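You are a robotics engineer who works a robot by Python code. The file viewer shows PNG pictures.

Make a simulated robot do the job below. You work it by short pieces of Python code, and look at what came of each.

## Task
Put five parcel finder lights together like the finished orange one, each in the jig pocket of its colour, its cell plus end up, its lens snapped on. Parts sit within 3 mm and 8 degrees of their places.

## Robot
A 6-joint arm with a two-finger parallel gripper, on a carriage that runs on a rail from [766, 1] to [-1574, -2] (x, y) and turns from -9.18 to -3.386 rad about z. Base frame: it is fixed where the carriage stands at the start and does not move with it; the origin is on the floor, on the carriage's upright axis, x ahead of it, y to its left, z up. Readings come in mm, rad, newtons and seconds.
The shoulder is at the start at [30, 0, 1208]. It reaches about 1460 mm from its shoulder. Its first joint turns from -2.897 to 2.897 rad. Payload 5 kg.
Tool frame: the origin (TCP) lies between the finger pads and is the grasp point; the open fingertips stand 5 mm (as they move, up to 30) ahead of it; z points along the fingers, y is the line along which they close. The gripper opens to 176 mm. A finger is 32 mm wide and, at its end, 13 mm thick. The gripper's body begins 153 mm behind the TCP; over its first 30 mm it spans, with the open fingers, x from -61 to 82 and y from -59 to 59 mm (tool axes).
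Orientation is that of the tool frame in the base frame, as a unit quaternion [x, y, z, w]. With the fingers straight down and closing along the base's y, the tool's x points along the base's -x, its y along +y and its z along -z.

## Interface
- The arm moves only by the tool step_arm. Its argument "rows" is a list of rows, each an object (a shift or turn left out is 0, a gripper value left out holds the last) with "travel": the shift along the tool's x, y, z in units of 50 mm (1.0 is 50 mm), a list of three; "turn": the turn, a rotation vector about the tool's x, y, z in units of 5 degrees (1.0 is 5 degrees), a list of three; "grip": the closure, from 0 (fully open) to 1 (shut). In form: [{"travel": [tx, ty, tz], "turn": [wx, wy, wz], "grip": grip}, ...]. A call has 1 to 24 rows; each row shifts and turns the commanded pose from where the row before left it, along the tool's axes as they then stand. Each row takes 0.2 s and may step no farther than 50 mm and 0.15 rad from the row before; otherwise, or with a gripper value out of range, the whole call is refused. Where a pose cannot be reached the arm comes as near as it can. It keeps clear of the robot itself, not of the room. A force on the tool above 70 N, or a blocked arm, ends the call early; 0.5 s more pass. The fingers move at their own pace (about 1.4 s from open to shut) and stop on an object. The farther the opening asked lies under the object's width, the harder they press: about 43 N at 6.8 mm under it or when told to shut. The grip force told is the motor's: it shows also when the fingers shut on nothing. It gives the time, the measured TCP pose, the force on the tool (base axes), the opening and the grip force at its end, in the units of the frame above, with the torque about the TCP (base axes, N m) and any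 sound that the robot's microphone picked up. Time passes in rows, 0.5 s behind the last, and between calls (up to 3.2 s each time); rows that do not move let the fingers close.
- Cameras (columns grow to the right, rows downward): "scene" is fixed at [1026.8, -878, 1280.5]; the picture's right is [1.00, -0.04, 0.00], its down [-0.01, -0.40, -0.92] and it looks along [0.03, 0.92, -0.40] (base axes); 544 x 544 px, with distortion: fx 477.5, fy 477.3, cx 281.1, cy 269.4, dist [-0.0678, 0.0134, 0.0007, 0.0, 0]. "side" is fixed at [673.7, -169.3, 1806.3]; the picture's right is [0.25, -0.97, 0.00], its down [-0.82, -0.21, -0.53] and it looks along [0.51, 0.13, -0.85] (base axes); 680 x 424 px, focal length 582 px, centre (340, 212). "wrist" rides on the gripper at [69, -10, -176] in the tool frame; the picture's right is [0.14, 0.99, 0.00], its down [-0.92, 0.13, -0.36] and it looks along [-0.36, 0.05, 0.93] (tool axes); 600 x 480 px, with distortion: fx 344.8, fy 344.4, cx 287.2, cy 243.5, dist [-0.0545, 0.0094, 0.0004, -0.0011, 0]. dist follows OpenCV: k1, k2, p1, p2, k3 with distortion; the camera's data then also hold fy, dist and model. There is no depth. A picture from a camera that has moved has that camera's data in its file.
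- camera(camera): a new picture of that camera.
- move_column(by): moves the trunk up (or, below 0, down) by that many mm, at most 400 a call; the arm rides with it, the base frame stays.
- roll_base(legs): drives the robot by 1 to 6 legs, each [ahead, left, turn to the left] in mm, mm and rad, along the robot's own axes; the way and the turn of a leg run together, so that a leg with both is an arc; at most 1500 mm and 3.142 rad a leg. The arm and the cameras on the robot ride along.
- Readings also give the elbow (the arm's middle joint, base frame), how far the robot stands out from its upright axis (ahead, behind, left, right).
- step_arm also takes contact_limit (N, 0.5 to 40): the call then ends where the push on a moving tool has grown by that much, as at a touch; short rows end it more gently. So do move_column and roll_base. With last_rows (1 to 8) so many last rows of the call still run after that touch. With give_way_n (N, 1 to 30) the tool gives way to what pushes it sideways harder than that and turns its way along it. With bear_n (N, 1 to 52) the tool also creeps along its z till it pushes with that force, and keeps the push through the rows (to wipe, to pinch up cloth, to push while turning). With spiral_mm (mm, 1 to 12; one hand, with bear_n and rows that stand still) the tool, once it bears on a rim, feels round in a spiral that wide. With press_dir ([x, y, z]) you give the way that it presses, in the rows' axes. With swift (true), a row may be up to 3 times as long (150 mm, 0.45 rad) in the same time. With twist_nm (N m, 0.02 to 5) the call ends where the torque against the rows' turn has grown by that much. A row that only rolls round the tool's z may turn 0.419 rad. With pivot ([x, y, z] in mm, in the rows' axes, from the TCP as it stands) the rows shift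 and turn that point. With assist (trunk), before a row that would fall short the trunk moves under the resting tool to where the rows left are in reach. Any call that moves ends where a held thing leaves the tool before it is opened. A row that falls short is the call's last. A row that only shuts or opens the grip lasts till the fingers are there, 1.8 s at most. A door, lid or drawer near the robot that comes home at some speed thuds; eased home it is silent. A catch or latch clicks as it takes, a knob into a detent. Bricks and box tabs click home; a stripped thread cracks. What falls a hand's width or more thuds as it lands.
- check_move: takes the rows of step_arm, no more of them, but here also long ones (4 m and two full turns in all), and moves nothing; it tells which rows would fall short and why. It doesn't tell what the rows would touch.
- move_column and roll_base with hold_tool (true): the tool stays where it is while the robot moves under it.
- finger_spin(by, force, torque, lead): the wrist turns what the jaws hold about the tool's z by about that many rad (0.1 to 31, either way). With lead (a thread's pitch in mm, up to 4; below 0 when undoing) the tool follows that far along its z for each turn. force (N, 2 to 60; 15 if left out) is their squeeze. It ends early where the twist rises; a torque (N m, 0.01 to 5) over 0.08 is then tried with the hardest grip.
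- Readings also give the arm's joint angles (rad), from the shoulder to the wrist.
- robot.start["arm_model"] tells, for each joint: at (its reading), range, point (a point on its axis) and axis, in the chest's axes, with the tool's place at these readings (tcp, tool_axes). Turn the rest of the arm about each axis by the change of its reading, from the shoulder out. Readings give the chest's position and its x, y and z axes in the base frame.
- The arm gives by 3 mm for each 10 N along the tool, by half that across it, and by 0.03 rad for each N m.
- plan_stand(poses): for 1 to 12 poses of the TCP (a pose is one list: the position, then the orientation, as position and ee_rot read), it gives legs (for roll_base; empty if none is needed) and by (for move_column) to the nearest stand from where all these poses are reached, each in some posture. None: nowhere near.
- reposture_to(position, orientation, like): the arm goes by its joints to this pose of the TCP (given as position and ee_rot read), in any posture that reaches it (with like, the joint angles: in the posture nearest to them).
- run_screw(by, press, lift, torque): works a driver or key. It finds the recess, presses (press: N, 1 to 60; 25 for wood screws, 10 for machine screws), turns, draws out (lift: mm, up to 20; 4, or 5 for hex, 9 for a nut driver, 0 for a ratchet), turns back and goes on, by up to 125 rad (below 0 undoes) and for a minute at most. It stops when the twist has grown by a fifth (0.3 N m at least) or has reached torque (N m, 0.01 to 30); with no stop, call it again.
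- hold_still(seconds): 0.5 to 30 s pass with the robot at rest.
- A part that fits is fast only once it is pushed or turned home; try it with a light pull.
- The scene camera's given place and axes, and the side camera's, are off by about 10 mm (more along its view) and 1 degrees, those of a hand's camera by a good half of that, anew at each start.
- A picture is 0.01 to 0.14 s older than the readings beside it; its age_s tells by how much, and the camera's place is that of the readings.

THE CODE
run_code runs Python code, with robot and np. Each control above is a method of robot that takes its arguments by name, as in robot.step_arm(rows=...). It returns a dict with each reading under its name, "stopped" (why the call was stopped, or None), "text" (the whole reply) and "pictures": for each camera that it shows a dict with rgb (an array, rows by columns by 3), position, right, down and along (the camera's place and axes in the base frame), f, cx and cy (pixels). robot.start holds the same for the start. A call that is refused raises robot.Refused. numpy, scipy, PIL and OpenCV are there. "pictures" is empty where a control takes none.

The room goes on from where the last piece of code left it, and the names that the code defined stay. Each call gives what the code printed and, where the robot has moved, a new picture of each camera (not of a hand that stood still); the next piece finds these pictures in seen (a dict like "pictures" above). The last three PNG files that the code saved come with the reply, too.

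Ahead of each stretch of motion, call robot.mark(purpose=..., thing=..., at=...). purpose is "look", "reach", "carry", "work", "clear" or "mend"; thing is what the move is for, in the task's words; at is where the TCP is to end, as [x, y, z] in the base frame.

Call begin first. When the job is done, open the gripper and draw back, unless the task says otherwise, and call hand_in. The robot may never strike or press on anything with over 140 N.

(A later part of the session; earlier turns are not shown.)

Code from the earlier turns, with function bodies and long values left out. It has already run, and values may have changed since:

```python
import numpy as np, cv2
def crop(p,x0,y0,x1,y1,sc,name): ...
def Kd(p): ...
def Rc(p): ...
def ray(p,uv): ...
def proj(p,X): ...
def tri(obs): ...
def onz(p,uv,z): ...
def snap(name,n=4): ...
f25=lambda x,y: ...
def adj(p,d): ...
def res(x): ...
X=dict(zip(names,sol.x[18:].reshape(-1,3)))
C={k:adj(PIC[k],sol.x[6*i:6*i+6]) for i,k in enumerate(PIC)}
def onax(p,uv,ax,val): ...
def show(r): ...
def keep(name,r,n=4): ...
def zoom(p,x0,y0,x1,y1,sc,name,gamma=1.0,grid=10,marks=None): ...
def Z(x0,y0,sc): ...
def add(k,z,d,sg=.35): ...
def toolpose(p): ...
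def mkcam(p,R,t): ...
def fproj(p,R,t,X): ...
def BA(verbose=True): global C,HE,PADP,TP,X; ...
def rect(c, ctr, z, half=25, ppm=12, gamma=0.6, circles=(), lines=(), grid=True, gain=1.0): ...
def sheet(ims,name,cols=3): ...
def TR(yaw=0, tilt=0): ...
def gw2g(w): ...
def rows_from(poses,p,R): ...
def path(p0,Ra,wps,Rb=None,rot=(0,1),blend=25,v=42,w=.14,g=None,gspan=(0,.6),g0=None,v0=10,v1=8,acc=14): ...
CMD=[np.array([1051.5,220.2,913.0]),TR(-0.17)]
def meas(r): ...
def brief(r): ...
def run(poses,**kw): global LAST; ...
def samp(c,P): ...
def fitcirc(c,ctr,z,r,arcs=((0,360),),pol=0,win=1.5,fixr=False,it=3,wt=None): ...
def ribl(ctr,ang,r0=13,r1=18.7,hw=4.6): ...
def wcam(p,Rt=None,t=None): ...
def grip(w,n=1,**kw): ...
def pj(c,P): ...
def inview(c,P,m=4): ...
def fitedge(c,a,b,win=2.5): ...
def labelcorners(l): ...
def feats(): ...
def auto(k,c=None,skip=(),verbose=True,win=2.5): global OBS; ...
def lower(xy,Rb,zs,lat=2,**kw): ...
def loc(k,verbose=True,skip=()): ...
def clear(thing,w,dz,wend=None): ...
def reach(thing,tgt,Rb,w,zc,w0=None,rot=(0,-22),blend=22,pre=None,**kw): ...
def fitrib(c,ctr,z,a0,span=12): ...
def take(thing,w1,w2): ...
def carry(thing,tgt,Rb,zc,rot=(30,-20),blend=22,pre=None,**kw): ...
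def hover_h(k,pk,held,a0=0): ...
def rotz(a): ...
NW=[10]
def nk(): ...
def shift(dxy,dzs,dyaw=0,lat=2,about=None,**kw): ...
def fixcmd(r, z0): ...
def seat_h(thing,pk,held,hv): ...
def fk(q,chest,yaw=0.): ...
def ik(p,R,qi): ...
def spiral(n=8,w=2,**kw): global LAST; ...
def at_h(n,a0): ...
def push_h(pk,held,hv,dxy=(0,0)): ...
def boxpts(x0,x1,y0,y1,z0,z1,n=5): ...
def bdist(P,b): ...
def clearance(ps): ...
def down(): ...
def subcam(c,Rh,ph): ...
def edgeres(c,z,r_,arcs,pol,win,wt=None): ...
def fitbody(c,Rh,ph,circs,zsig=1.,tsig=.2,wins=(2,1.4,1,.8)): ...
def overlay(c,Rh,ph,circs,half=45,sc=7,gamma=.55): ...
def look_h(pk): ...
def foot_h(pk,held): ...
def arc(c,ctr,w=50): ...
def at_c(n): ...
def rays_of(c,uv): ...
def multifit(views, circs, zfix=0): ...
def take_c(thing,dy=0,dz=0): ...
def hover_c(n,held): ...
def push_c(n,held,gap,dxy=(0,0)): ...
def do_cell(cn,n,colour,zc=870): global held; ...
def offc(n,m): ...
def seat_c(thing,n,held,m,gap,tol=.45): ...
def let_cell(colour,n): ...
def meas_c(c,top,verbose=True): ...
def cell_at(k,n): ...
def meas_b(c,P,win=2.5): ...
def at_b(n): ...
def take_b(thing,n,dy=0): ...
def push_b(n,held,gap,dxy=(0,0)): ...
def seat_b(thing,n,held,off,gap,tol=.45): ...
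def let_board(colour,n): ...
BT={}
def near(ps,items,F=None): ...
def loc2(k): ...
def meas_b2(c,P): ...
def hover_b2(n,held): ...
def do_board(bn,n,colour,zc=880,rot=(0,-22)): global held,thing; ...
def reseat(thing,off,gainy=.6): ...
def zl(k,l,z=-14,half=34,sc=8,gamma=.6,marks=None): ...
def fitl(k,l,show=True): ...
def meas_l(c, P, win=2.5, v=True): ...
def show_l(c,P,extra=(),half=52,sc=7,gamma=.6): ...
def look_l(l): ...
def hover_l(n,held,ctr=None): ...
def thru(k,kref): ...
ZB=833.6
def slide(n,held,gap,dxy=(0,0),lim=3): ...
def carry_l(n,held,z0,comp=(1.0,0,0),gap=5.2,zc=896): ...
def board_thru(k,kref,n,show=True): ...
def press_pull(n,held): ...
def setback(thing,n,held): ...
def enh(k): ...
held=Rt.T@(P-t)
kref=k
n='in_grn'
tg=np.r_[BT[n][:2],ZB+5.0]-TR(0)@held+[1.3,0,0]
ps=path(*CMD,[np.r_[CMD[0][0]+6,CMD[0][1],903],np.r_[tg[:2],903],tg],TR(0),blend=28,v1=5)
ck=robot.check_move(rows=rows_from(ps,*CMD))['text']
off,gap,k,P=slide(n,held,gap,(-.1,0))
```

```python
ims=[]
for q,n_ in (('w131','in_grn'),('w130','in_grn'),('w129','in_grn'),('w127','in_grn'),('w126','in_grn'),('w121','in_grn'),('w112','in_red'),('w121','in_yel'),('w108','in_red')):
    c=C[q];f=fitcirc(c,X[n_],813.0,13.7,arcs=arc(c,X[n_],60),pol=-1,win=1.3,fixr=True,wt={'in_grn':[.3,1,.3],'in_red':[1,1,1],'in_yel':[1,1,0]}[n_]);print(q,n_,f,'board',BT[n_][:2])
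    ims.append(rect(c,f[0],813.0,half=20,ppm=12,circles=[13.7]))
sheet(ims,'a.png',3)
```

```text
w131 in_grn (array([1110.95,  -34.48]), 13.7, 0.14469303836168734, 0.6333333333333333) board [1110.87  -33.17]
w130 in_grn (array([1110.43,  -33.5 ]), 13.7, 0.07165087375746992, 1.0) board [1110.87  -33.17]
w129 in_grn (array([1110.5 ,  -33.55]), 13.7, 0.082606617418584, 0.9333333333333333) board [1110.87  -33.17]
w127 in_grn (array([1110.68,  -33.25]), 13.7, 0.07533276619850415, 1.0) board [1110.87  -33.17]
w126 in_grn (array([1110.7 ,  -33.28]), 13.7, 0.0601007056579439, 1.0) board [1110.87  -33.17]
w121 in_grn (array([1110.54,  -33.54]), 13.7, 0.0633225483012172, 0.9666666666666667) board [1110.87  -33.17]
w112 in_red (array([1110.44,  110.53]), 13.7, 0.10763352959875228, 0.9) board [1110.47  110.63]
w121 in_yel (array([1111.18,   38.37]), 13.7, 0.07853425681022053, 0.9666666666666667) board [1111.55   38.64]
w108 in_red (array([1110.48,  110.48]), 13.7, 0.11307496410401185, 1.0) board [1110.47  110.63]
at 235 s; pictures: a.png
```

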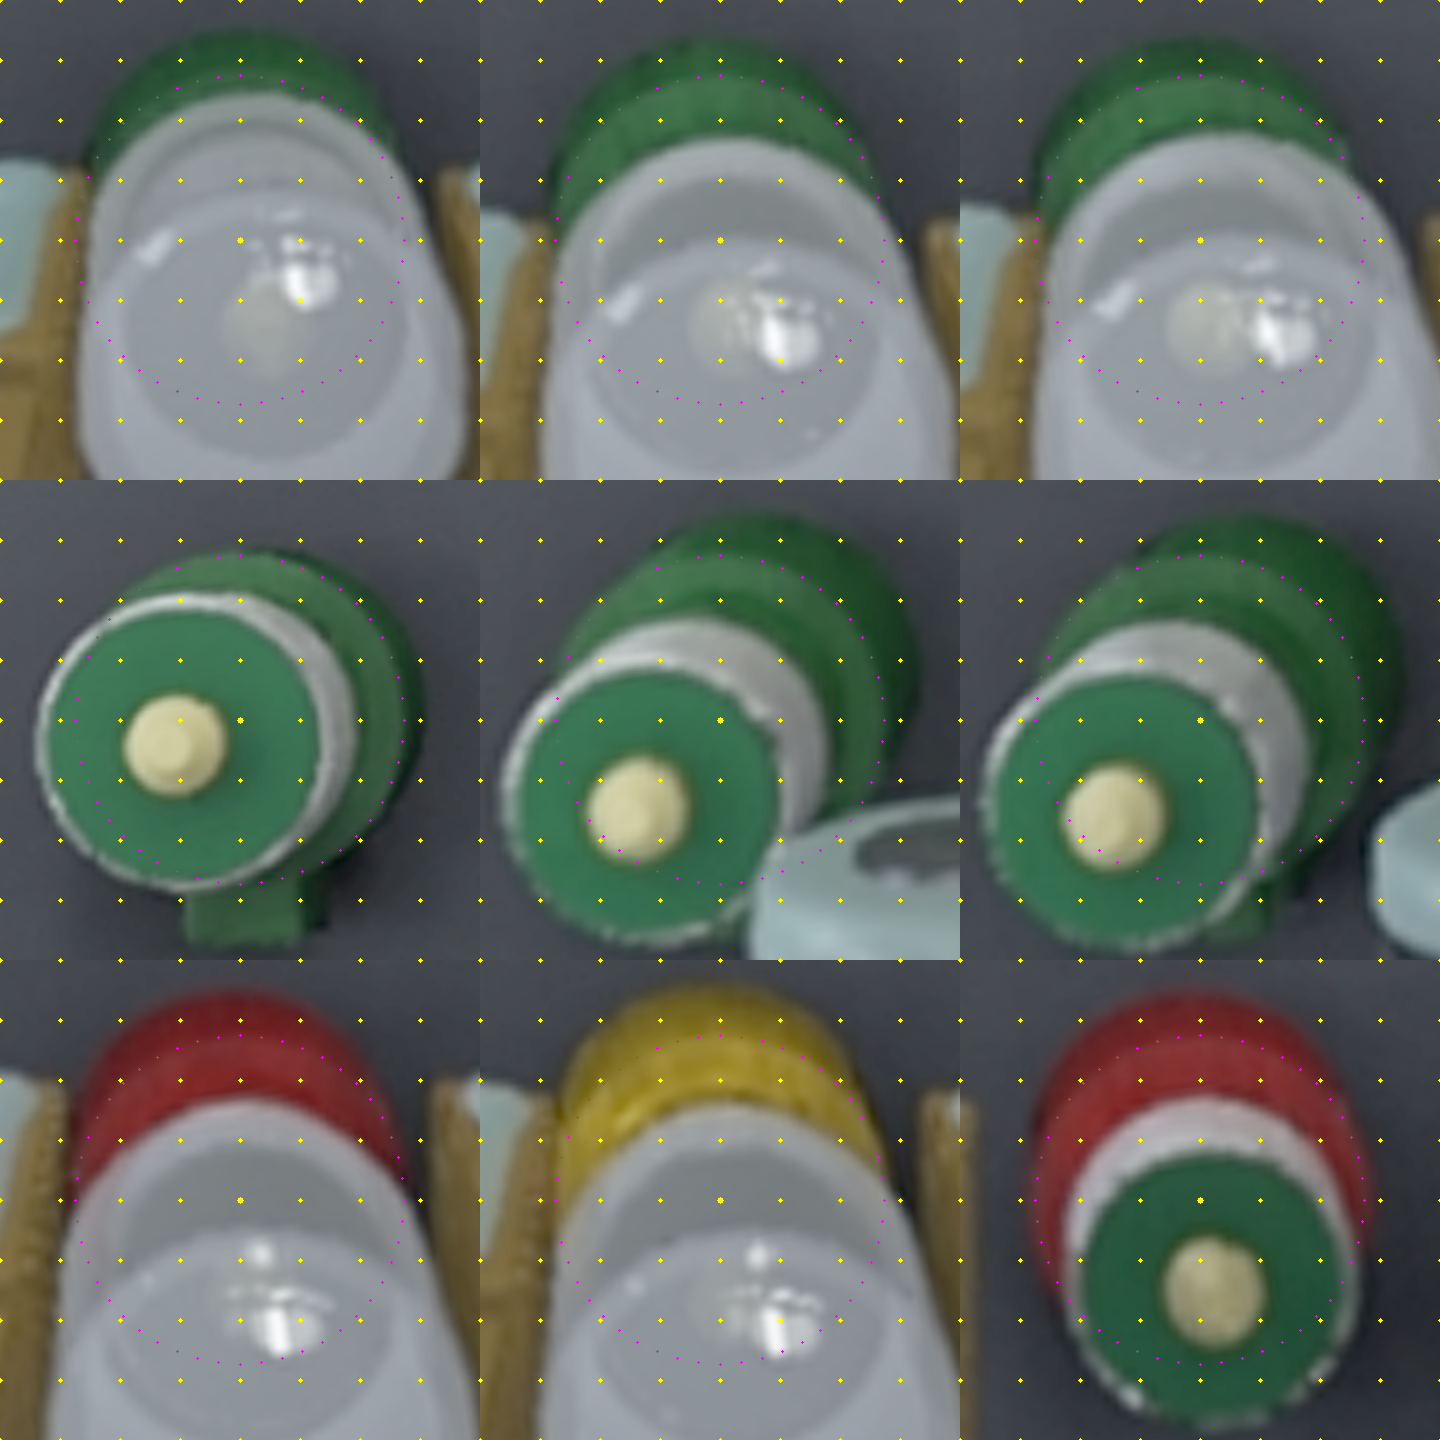

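```python
CMD[0][2]=860.6
robot.mark(purpose='mend',thing='lens',at=(CMD[0]+[-.55,-.05,-5.4]).tolist())
r=shift([-.55,-.05],[-.7,-.5,.6,1.8,3.0,4.2,5.4,6.6,7.8,9.0],lat=2,contact_limit=3.5);print(r.get('heard'))
off,gap,k,P=hover_l(n,held)
if r['stopped']: CMD[0][2]=TP[k][1][2]
```

```text
t 237.3 pos [1115.4  -34.1  855.8] err [-1.27 -0.72  4.2 ] rot err(deg) [0. 0. 0.] {'stopped': "stopped in row 9: the force on the tool changed by as much as was asked; the commanded pose now lies on the row's line, as far along as the tool got", 'wrist_force': [-0.1, 0.0, -0.6], 'grip_width': 27.4, 'grip_force': 40.8, "joints allow a turn about the tool's z of": [2.967, -2.967], 'heard': 'snap', 'stopped in row 9': "the force on the tool changed by as much as was asked; the commanded pose now lies on the row's line, as far along as the tool got"} M [-0.03, 0.0, -0.01] trunk -45.0
snap
w132 tcp [1115.18  -33.81  855.95] corr [ 0.13 -0.18 -0.1 ] vs cmd [-1.49 -0.44  4.35] [0.02 0.12 0.06] n 22 cost 15.4
top (array([1110.47,  -33.98]), 13.9, 0.07179128944599533, 0.9666666666666667) outer (array([1110.25,  -34.06]), 13.9, 0.03430024215347949, 1.0) inner (array([1110.37,  -34.11]), 11.5, 0.07349879533362547, 0.7166666666666667)
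gap -18.8 lens by grip [1110.32  -34.02  814.76] top-grip [0.15 0.05] outer-grip [-0.07 -0.04] inner-grip [ 0.06 -0.09] board [1110.87  -33.17] off [0.55 0.85]
at 237 s; pictures: scene, wrist, side, a.png
```

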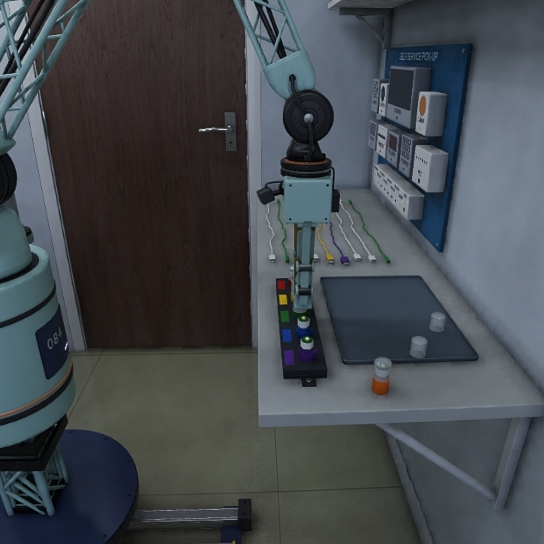

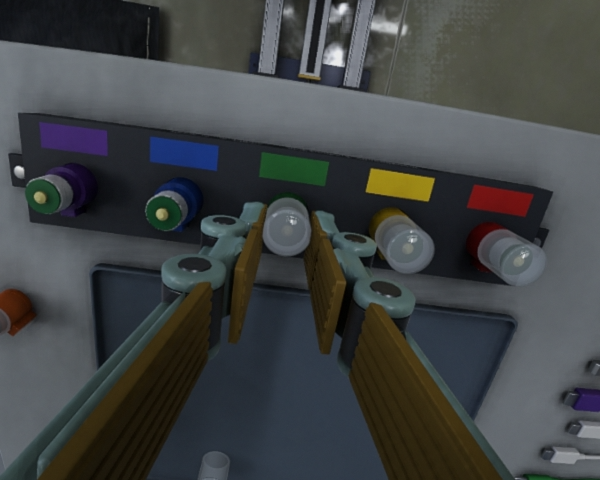

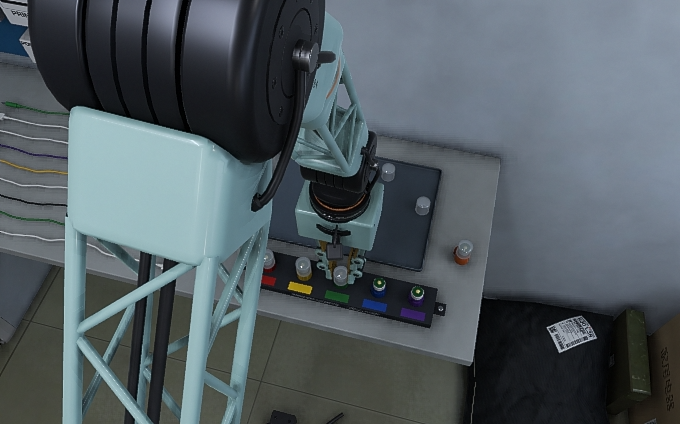

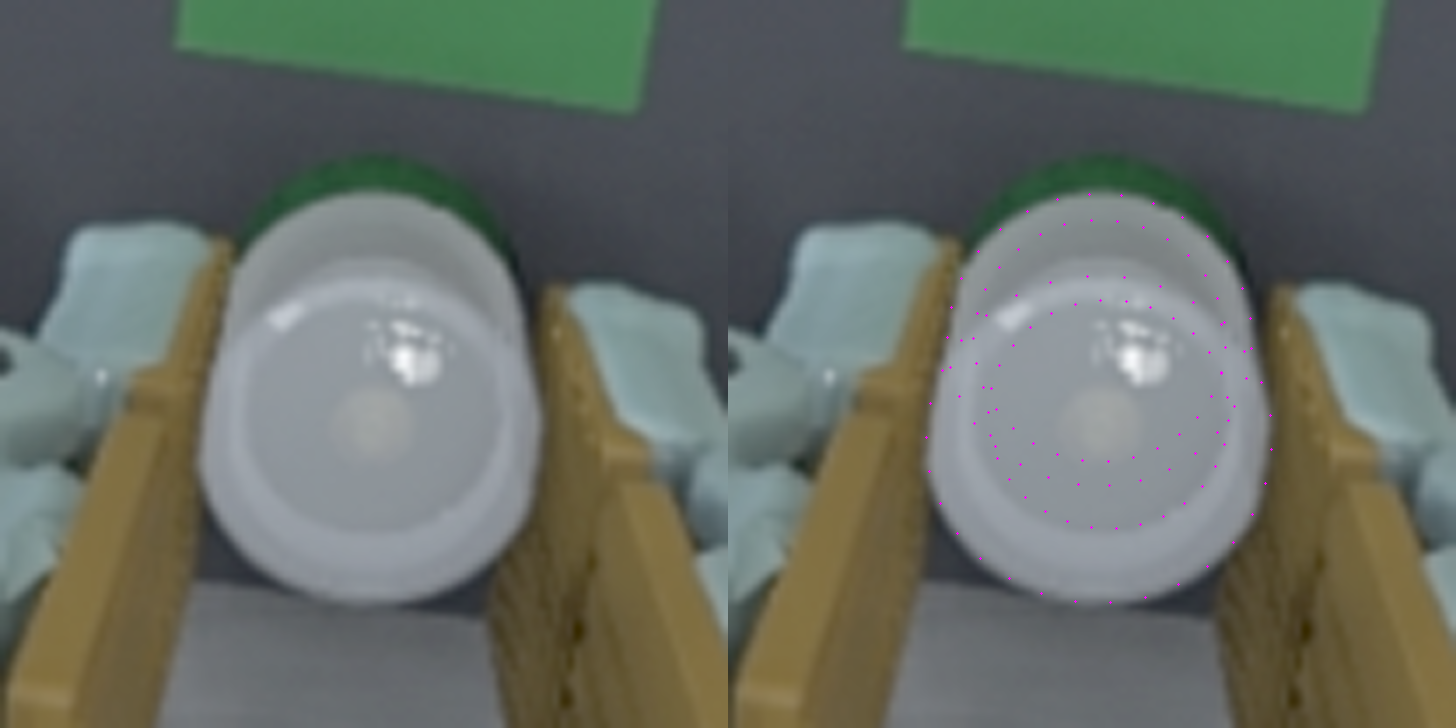

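```python
P0,P=press_pull(n,held)
sheet([enh('w%d'%q) for q in (NW[0]-2,NW[0]-1,NW[0])],'b.png',3)
```

```text
t 238.9 pos [1115.6  -34.1  855.6] err [-1.07 -0.72  7.45] rot err(deg) [ 0.    0.11 -0.  ] {'stopped': "stopped in row 5: the force on the tool changed by as much as was asked; the commanded pose now lies on the row's line, as far along as the tool got", 'wrist_force': [-0.2, -0.4, 2.4], 'grip_width': 27.4, 'grip_force': 41.0, "joints allow a turn about the tool's z of": [2.967, -2.967], 'stopped in row 5': "the force on the tool changed by as much as was asked; the commanded pose now lies on the row's line, as far along as the tool got"} M [0.0, 0.01, 0.01] trunk -45.0
None
w133 tcp [1115.32  -33.79  855.86] corr [ 0.1  -0.18 -0.03] vs cmd [-1.35 -0.42  7.71] [0.   0.13 0.07] n 21 cost 6.3
top (array([1110.6 ,  -33.97]), 13.9, 0.07136714018417134, 0.9666666666666667) outer (array([1110.38,  -34.07]), 13.9, 0.03510407428452389, 1.0) inner (array([1110.49,  -34.1 ]), 11.5, 0.09335875177775144, 0.7833333333333333)
gap -18.9 lens by grip [1110.46  -34.02  814.67] top-grip [0.14 0.06] outer-grip [-0.08 -0.04] inner-grip [ 0.03 -0.07] board [1110.87  -33.17] off [0.41 0.85]
t 239.7 pos [1116.2  -34.2  858.5] err [-0.47 -0.82  0.47] rot err(deg) [0. 0. 0.] {'stopped': None, 'wrist_force': [0.5, -0.5, -0.8], 'grip_width': 27.4, 'grip_force': 40.7, "joints allow a turn about the tool's z of": [2.967, -2.967]} M [0.0, -0.01, -0.01] trunk -45.0
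None
w134 tcp [1115.83  -33.29  858.4 ] corr [0.19 0.53 0.04] vs cmd [-0.84  0.09  0.37] [0.02 0.05 0.08] n 20 cost 8.9
top (array([1111.13,  -33.46]), 13.9, 0.10974443069121165, 0.9666666666666667) outer (array([1110.96,  -33.56]), 13.9, 0.04039810226401652, 1.0) inner (array([1111.1 ,  -33.55]), 11.5, 0.10597813121508004, 0.8166666666666667)
gap -16.4 lens by grip [1111.03  -33.5   817.21] top-grip [0.1  0.04] outer-grip [-0.07 -0.05] inner-grip [ 0.07 -0.05] board [1110.87  -33.17] off [-0.16  0.33]
rose 2.5402083507495945
at 240 s; pictures: scene, wrist, side, a.png, b.png
```

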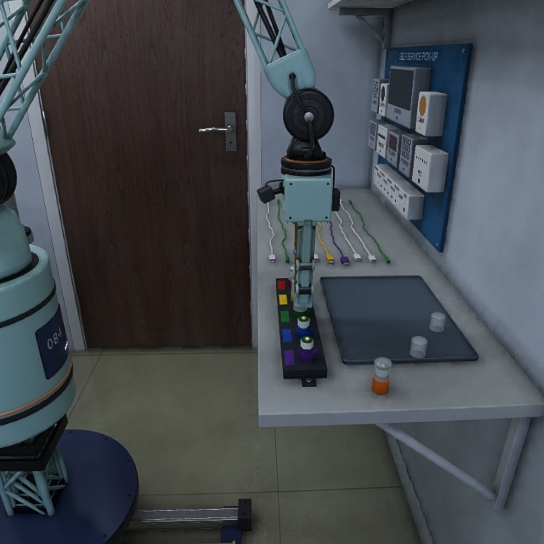

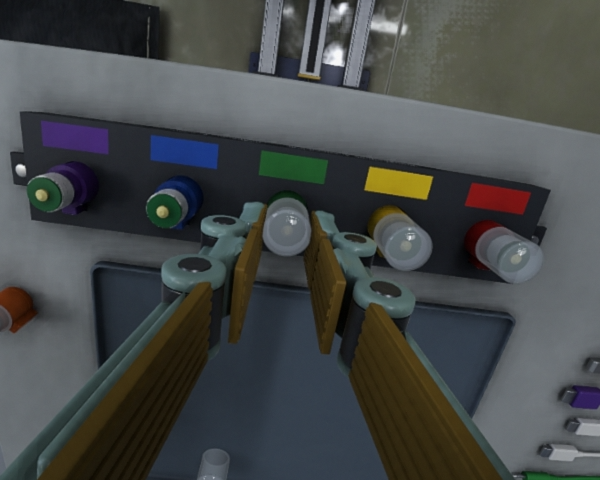

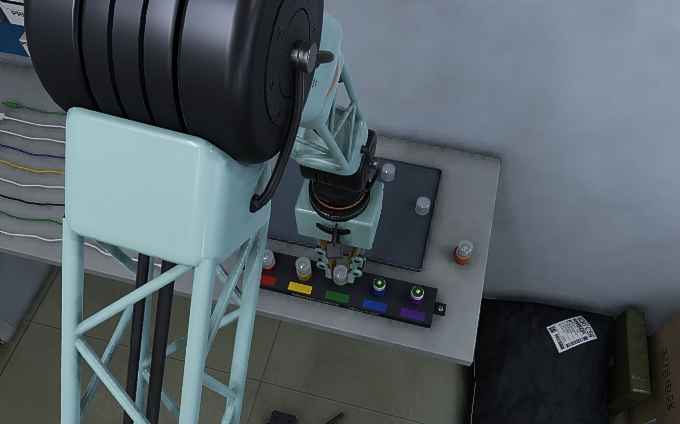

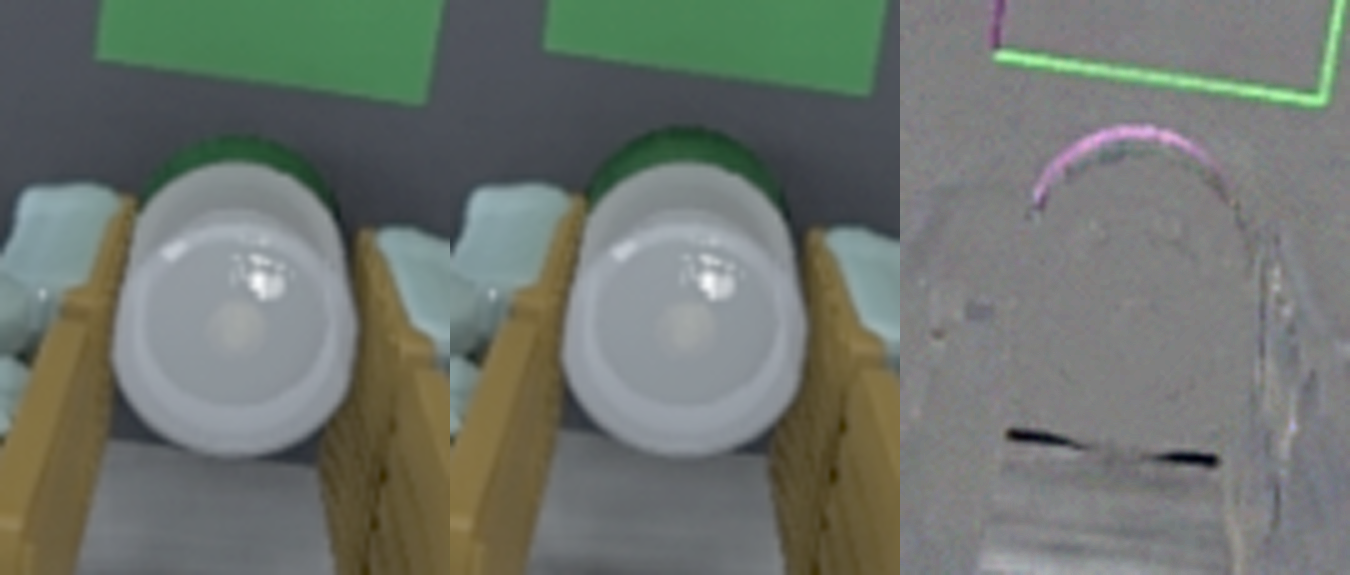

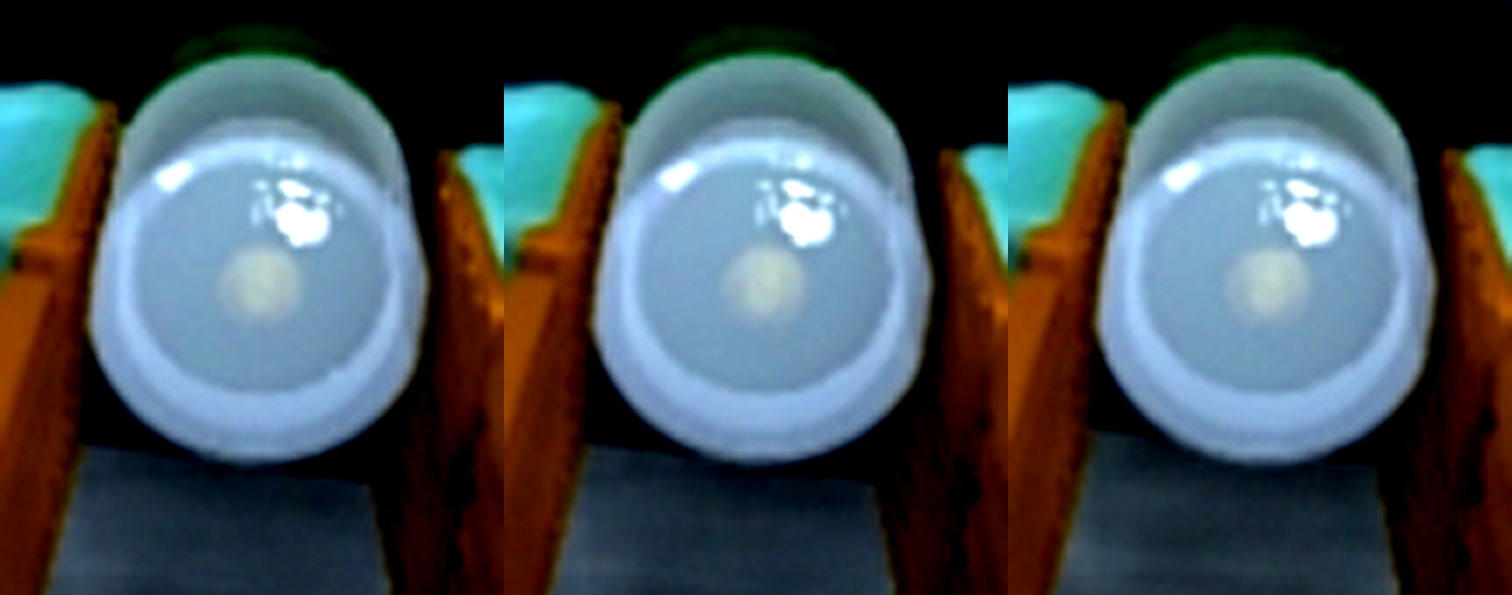

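```python
r,P=setback('green light',n,held)
assert r['stopped'] and P[2]<815.3
r=clear('lens',38,26)
k=nk();keep(k,LAST);c=loc(k,False)
ims=[]
for q in ('w128','w129','w131',k):
  for n_ in('in_blu','in_pur'):
    c=C[q]
    if not inview(c,BT[n_],25): continue
    f=fitcirc(c,X[n_],813.0,13.7,arcs=arc(c,X[n_],60),pol=-1,win=1.3,fixr=True);print(q,n_,f,'board',meas_b(c,BT[n_],1.5)[0],BT[n_][:2])
    ims.append(rect(c,f[0],813.0,half=20,ppm=9,circles=[13.7]))
sheet(ims,'a.png',4)
tg=X['T2']+[1.8,0,5+28.3]
ps=path(*CMD,[np.r_[tg[:2],868],tg],TR(0),blend=26);print(clearance(ps))
```

```text
t 241.0 pos [1115.1  -33.4  855.5] err [-1.57 -0.02  3.87] rot err(deg) [0. 0. 0.] {'stopped': "stopped in row 4: the force on the tool changed by as much as was asked; the commanded pose now lies on the row's line, as far along as the tool got", 'wrist_force': [0.3, -0.1, -0.7], 'grip_width': 27.4, 'grip_force': 40.9, "joints allow a turn about the tool's z of": [2.967, -2.967], 'stopped in row 4': "the force on the tool changed by as much as was asked; the commanded pose now lies on the row's line, as far along as the tool got"} M [-0.03, -0.02, 0.01] trunk -45.0
w135 tcp [1115.2   -33.3   855.91] corr [ 0.26 -0.04 -0.02] vs cmd [-1.47  0.07  4.29] [0.03 0.08 0.07] n 21 cost 10.4
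top (array([1110.51,  -33.48]), 13.9, 0.07726930091457529, 0.9666666666666667) outer (array([1110.29,  -33.56]), 13.9, 0.03529223330467968, 1.0) inner (array([1110.48,  -33.54]), 11.5, 0.08829554440235121, 0.7333333333333333)
gap -18.9 lens by grip [1110.37  -33.51  814.73] top-grip [0.14 0.03] outer-grip [-0.08 -0.05] inner-grip [ 0.1  -0.03] board [1110.87  -33.17] off [0.5  0.34]
t 242.4 pos [1115.8  -32.3  882.4] err [-0.87  1.08  1.19] rot err(deg) [0. 0. 0.] {'stopped': None, 'wrist_force': [-0.6, 0.0, 0.3], 'grip_width': 38.6, 'grip_force': 0.0, "joints allow a turn about the tool's z of": [2.967, -2.967]} M [-0.02, -0.04, 0.01] trunk -45.0
w136 tcp [1115.58  -33.18  882.41] corr [-0.44 -0.13 -0.29] vs cmd [-1.09  0.19  1.2 ] [-0.02  0.04  0.07] n 20 cost 12.3
w128 in_blu (array([1111.33, -106.06]), 13.7, 0.07287229084441549, 0.9666666666666667) board [1111.4  -106.52] [1111.37 -106.38]
w129 in_blu (array([1111.18, -105.98]), 13.7, 0.05535491284772487, 1.0) board [1111.3  -106.21] [1111.37 -106.38]
w129 in_pur (array([1110.91, -177.41]), 13.7, 0.09300459203539102, 1.0) board [1111.13 -177.33] [1110.92 -177.47]
w131 in_blu (array([1111.19, -105.92]), 13.7, 0.06861857520838477, 1.0) board [1111.27 -106.23] [1111.37 -106.38]
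w131 in_pur (array([1110.89, -177.33]), 13.7, 0.07620760028912787, 1.0) board [1111.04 -177.22] [1110.92 -177.47]
w136 in_blu (array([1111.15, -105.89]), 13.7, 0.06490500028571677, 1.0) board [1111.21 -106.16] [1111.37 -106.38]
w136 in_pur (array([1110.9 , -177.26]), 13.7, 0.07120846924527946, 1.0) board [1111.07 -177.28] [1110.92 -177.47]
({'wall': 38, 'panel': 224, 'boxes': 235, 'hub': 365, 'shelf': 49}, np.float64(0.49))
at 242 s; pictures: scene, wrist, side, a.png
```

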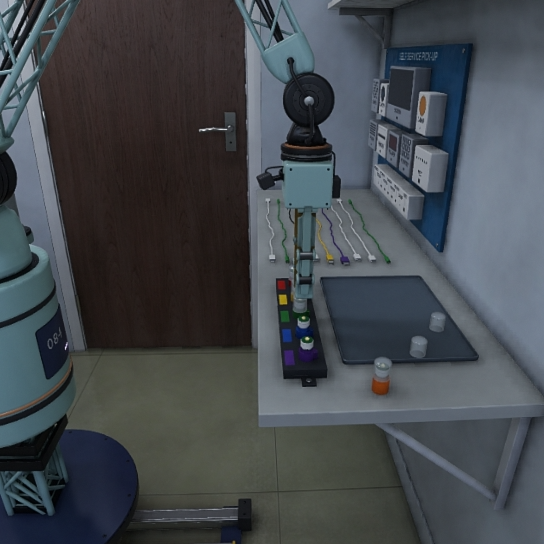

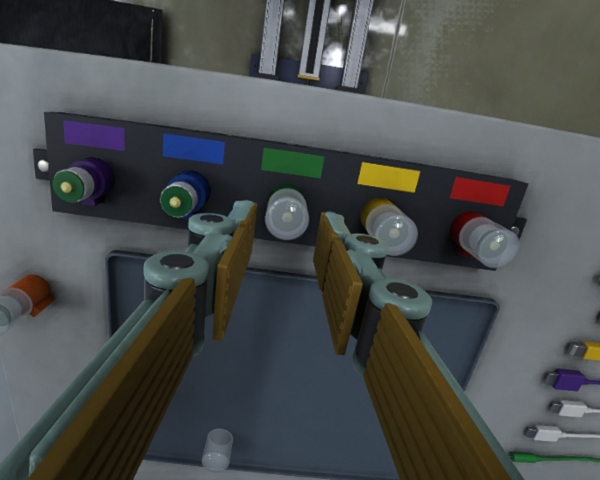

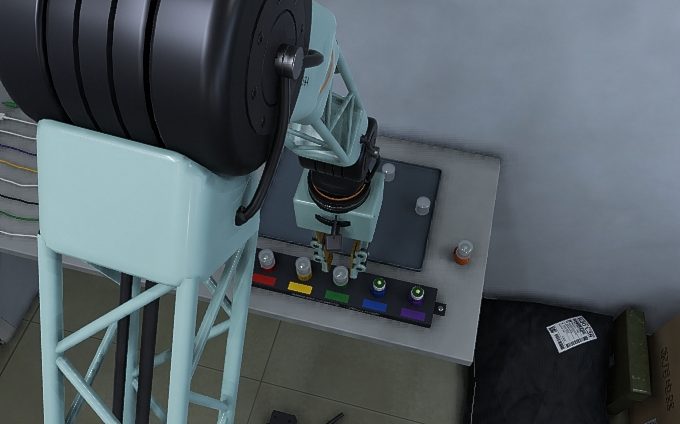

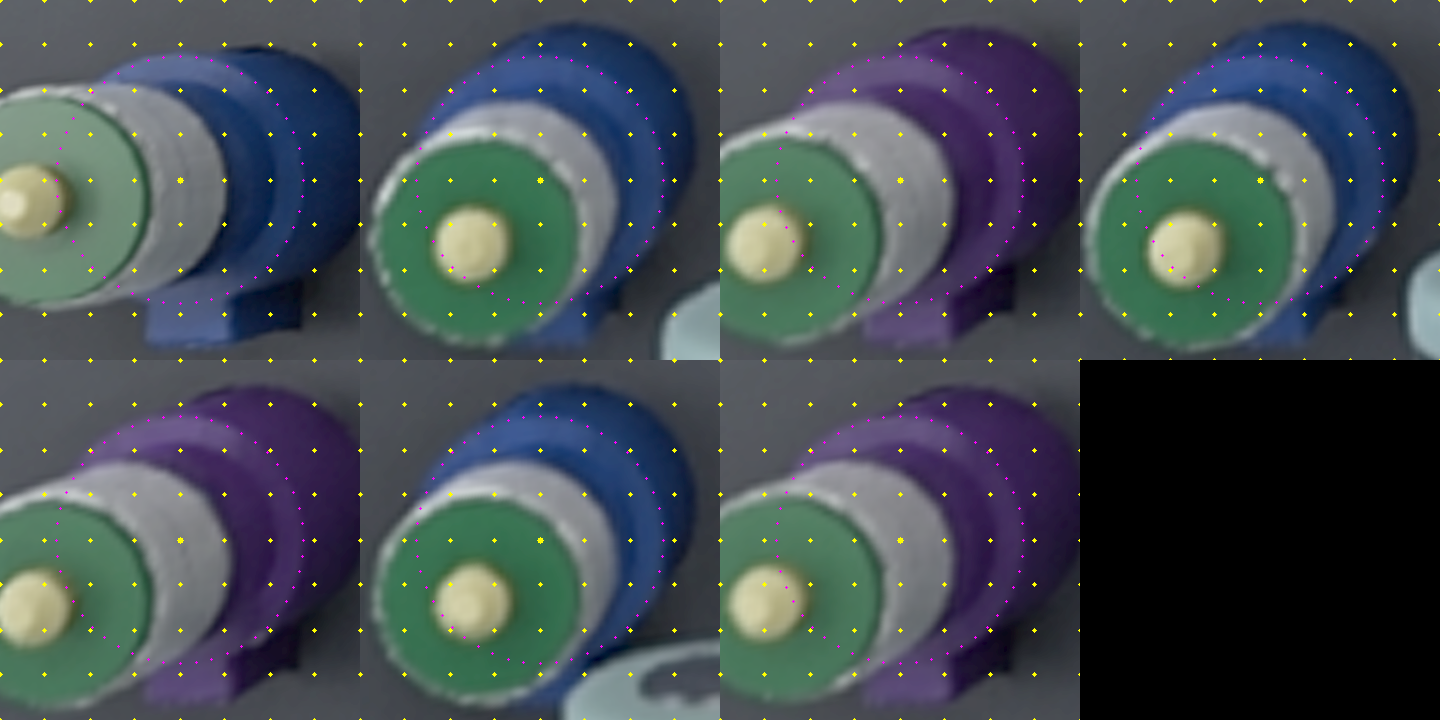

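```python
BT['in_blu'][:2]=(1111.2,-106.2);BT['in_pur'][:2]=(1110.95,-177.4)
r=reach('lens',tg,TR(0),38,868,blend=26)
h=look_l('l2')
```

```text
11 every row is in reach
t 245.0 pos [1384.   -67.1  819.1] err [-0.7  0.2  1.5] rot err(deg) [-0.    0.23  0.11] {'stopped': None, 'wrist_force': [-0.2, -0.6, -0.4], 'grip_width': 38.6, 'grip_force': 0.0, "joints allow a turn about the tool's z of": [2.967, -2.793]} M [0.0, 0.01, -0.02] trunk -45.0
top (array([1383.56,  -67.85]), 13.9, 0.08230266872648073, 0.9833333333333333) outer (array([1383.33,  -67.94]), 13.9, 0.0476629136785256, 1.0) inner (array([1383.36,  -67.95]), 11.5, 0.07978609860381702, 1.0)
w137 lens [1383.46  -67.9   784.3 ] tcp [1383.84  -67.07  818.8 ] in hand [ 0.23 -0.84 34.5 ]
at 245 s; pictures: scene, wrist, side, a.png
```

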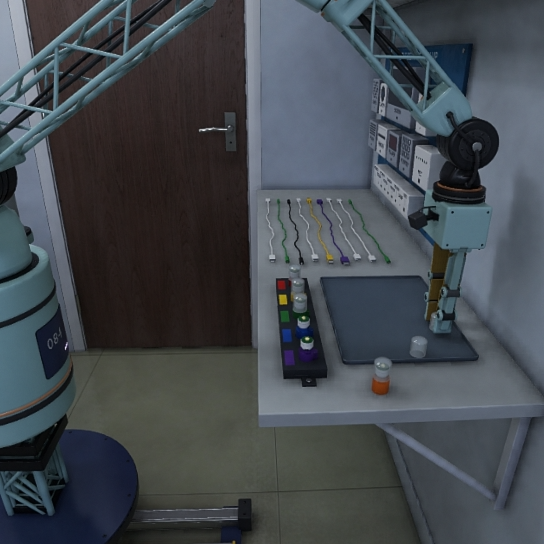

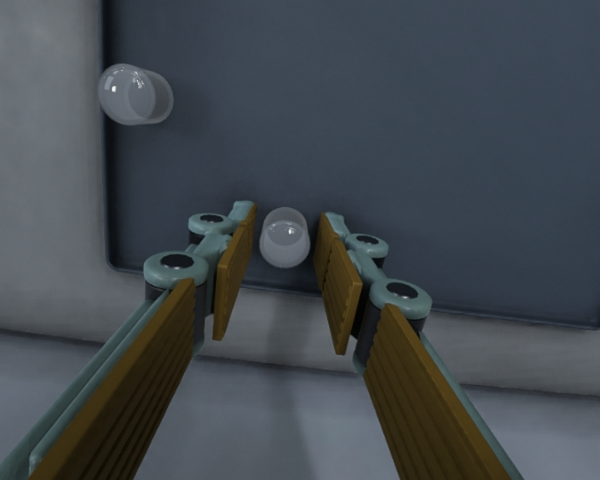

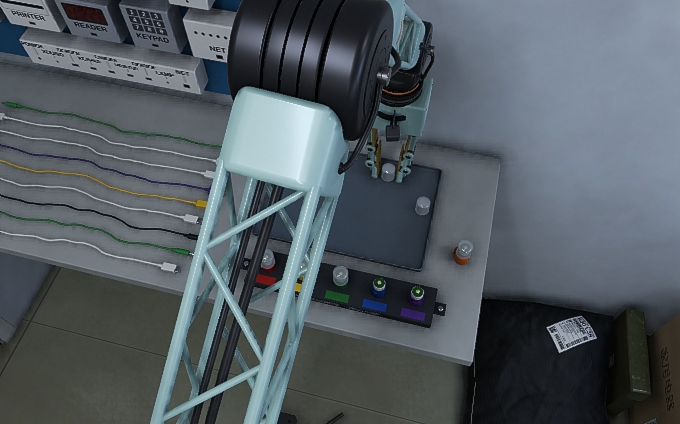

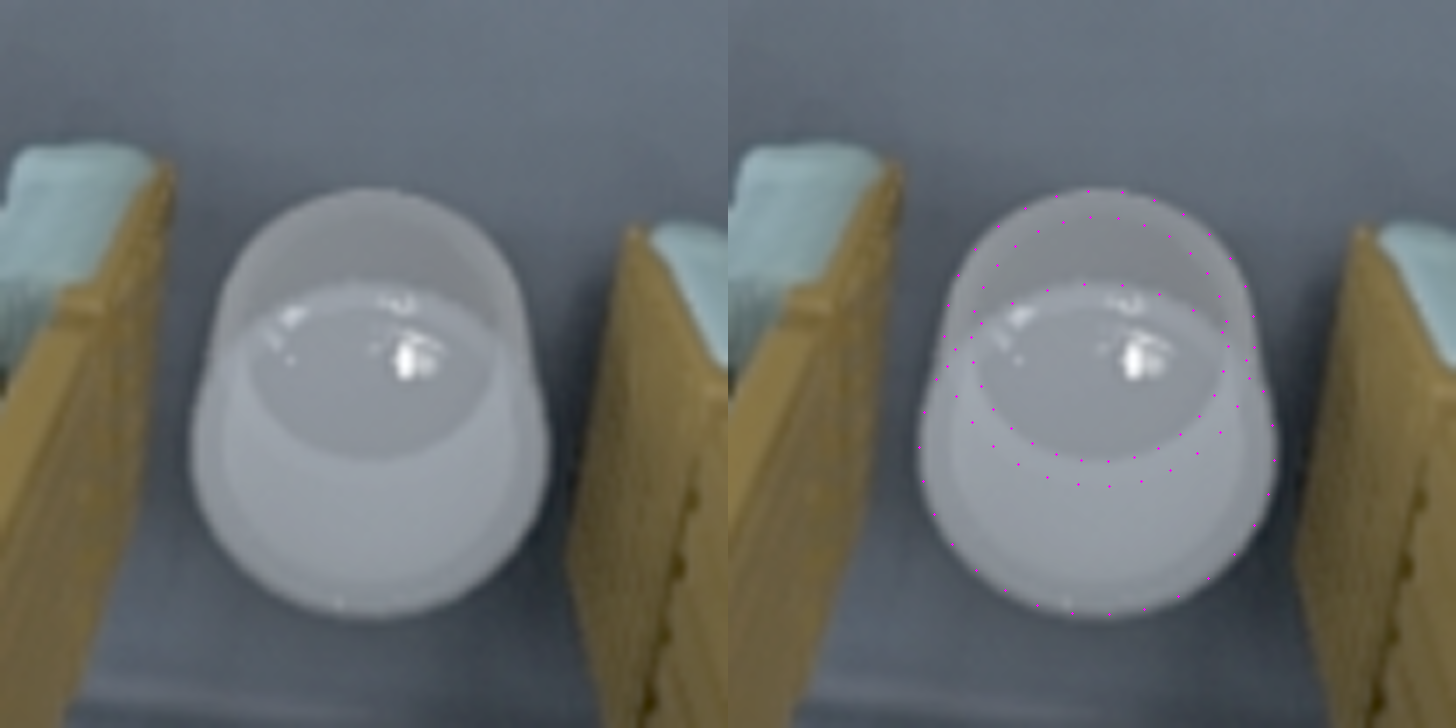

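```python
r=take('lens',28,20.5)
held=look_l('l2');kref='w%d'%NW[0]
assert 26<r['grip_width']<29
n='in_blu';r=carry_l(n,held,866,comp=(1.3,-.1,0),gap=4.6,zc=897)
off,gap,k,P=hover_l(n,held);board_thru(k,kref,n)
```

```text
t 246.2 pos [1383.9  -67.1  819.2] err [-0.8  0.2  1.6] rot err(deg) [-0.11  0.11  0.11] {'stopped': None, 'wrist_force': [0.1, -0.1, -0.9], 'mean force': [0.03, 0.14, 0.12], 'grip_width': 27.9, 'grip_force': 41.7, "joints allow a turn about the tool's z of": [2.967, -2.793]} M [0.03, 0.02, -0.02] trunk -45.0
top (array([1383.57,  -67.19]), 13.9, 0.0802022849783377, 0.9833333333333333) outer (array([1383.3 ,  -67.36]), 13.9, 0.04735518039319597, 1.0) inner (array([1383.4 ,  -67.31]), 11.5, 0.06409868206874947, 1.0)
w138 lens [1383.48  -67.25  784.3 ] tcp [1383.75  -67.06  818.88] in hand [ 0.17 -0.16 34.59]
11 every row is in reach
t 248.8 pos [1110.9 -106.8  873.1] err [-1.77 -0.66  0.31] rot err(deg) [-0.    0.23  0.11] {'stopped': None, 'wrist_force': [0.1, 0.9, -0.5], 'grip_width': 27.9, 'grip_force': 41.2, "joints allow a turn about the tool's z of": [3.142, -2.793]} M [0.01, 0.05, -0.01] trunk -45.0
w139 tcp [1110.97 -106.81  872.54] corr [ 0.14  0.07 -0.84] vs cmd [-1.69 -0.67 -0.24] [0.03 0.2  0.11] n 17 cost 12.3
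top (array([1110.56, -107.01]), 13.9, 0.1013130291940687, 0.95) outer (array([1110.45, -107.06]), 13.9, 0.09524722241217098, 1.0) inner (array([1110.65, -107.11]), 11.5, 0.10412070123490569, 0.8666666666666667)
gap 4.4 lens by grip [1110.69 -106.95  837.96] top-grip [-0.13 -0.06] outer-grip [-0.23 -0.11] inner-grip [-0.03 -0.16] board [1111.2 -106.2] off [0.51 0.75]
board seen thru lens (array([1110.75, -106.56]), 9.9, 0.1645928558769505, 1.0) [-0.45 -0.36]
at 249 s; pictures: scene, wrist, side, a.png, b.png
```

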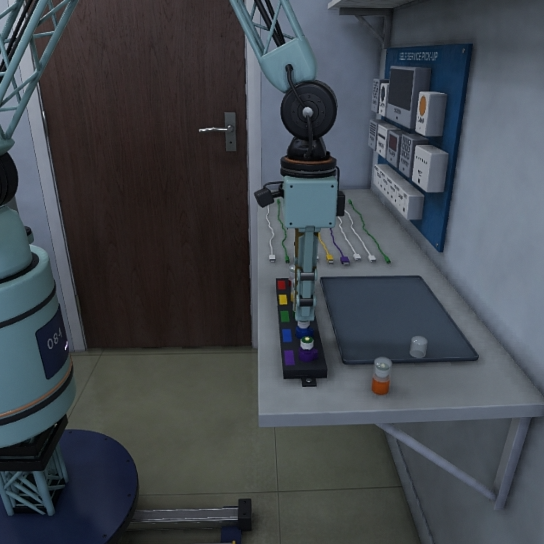

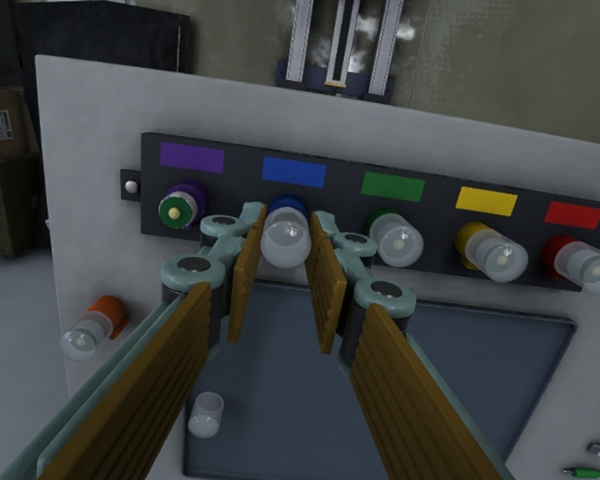

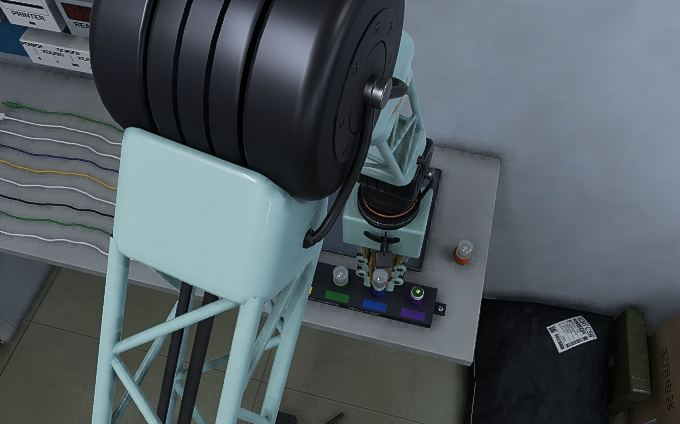

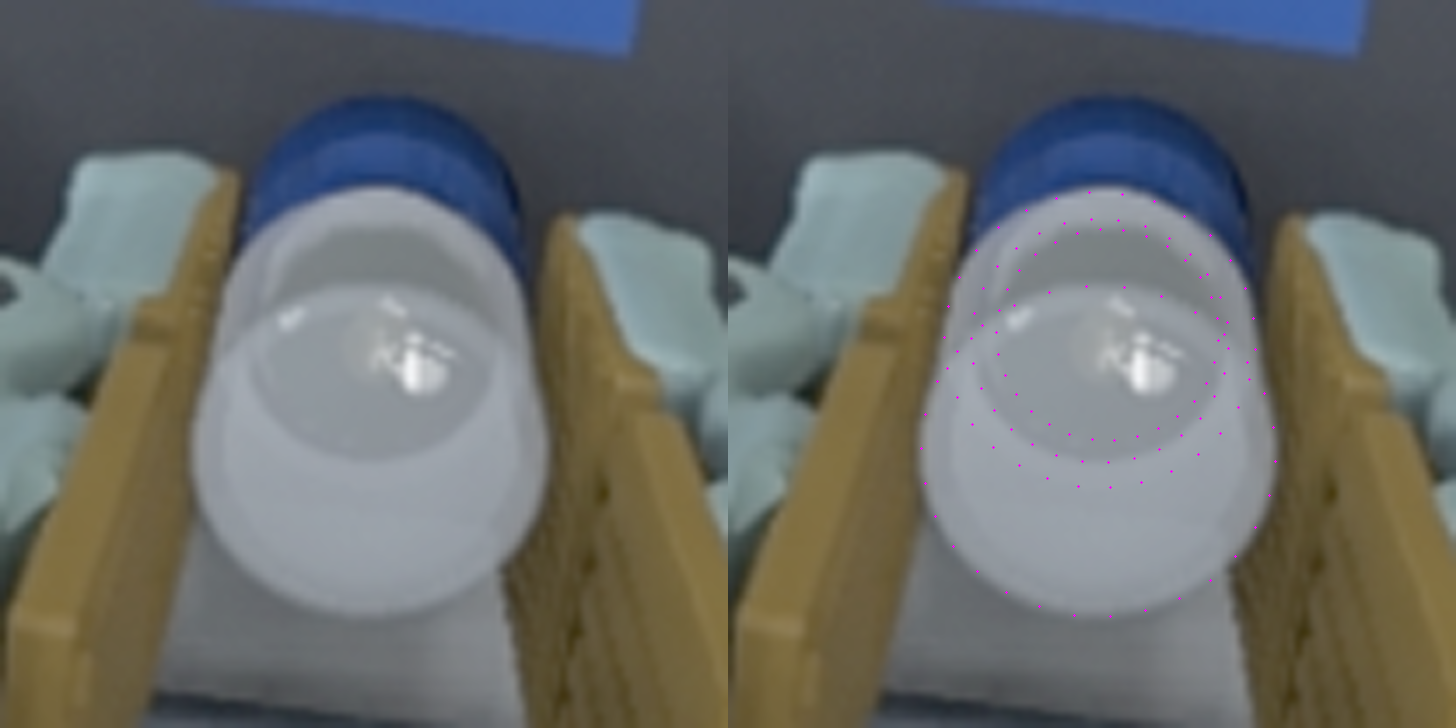

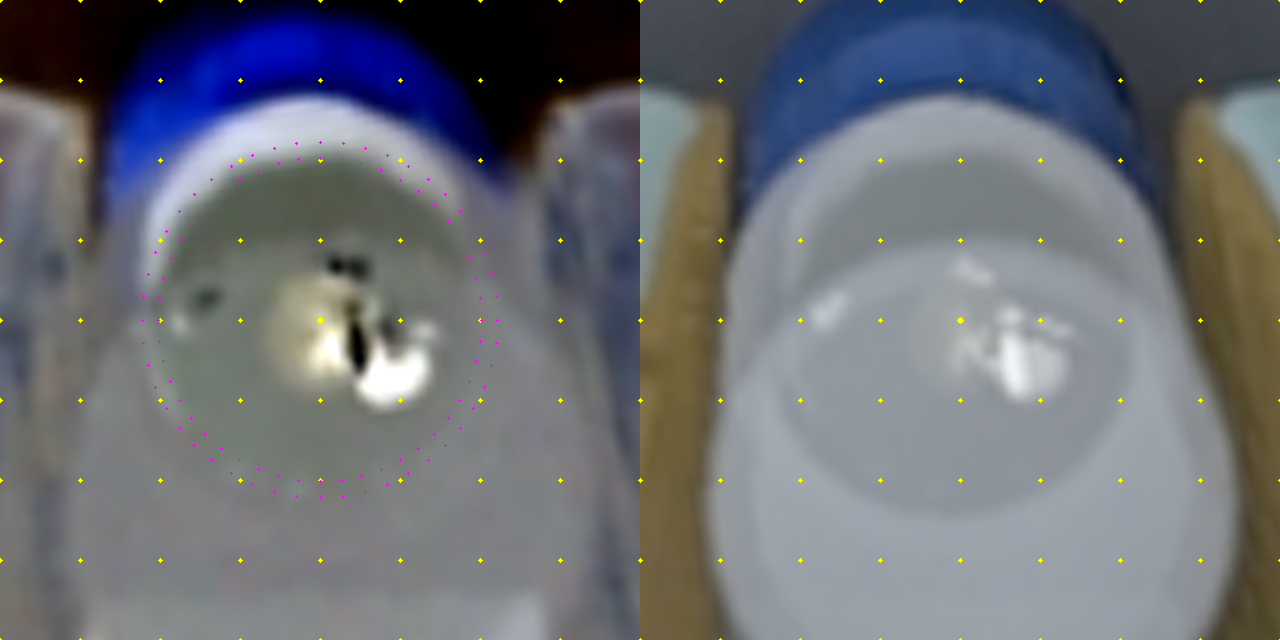

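```python
robot.mark(purpose='carry',thing='lens',at=(CMD[0]+[.1,.2,-24]).tolist())
r=shift([.1,.2],[1.1,2.0,2.5])
off,gap,k,P=hover_l(n,held);board_thru(k,kref,n,False)
```

```text
t 249.4 pos [1111.6 -106.2  872.3] err [-1.17 -0.26  2.01] rot err(deg) [-0.11  0.11  0.11] {'stopped': None, 'wrist_force': [0.4, 0.1, -1.4], 'grip_width': 27.9, 'grip_force': 40.8, "joints allow a turn about the tool's z of": [3.142, -2.793]} M [0.0, 0.0, 0.0] trunk -45.0
w140 tcp [1111.24 -105.82  871.2 ] corr [ 0.01 -0.06 -0.47] vs cmd [-1.52  0.13  0.92] [-0.02  0.21  0.07] n 17 cost 8.7
top (array([1110.84, -106.05]), 13.9, 0.08682026289496303, 0.9666666666666667) outer (array([1110.72, -106.07]), 13.9, 0.0694066569977938, 1.0) inner (array([1111.05, -106.16]), 11.5, 0.17306108028172762, 0.9666666666666667)
gap 3.0 lens by grip [1110.95 -105.99  836.62] top-grip [-0.11 -0.07] outer-grip [-0.23 -0.09] inner-grip [ 0.1  -0.17] board [1111.2 -106.2] off [ 0.25 -0.21]
board seen thru lens (array([1110.54, -106.48]), 9.9, 0.14403049779458676, 1.0) [-0.66 -0.28]
at 249 s; pictures: scene, wrist, side, a.png
```

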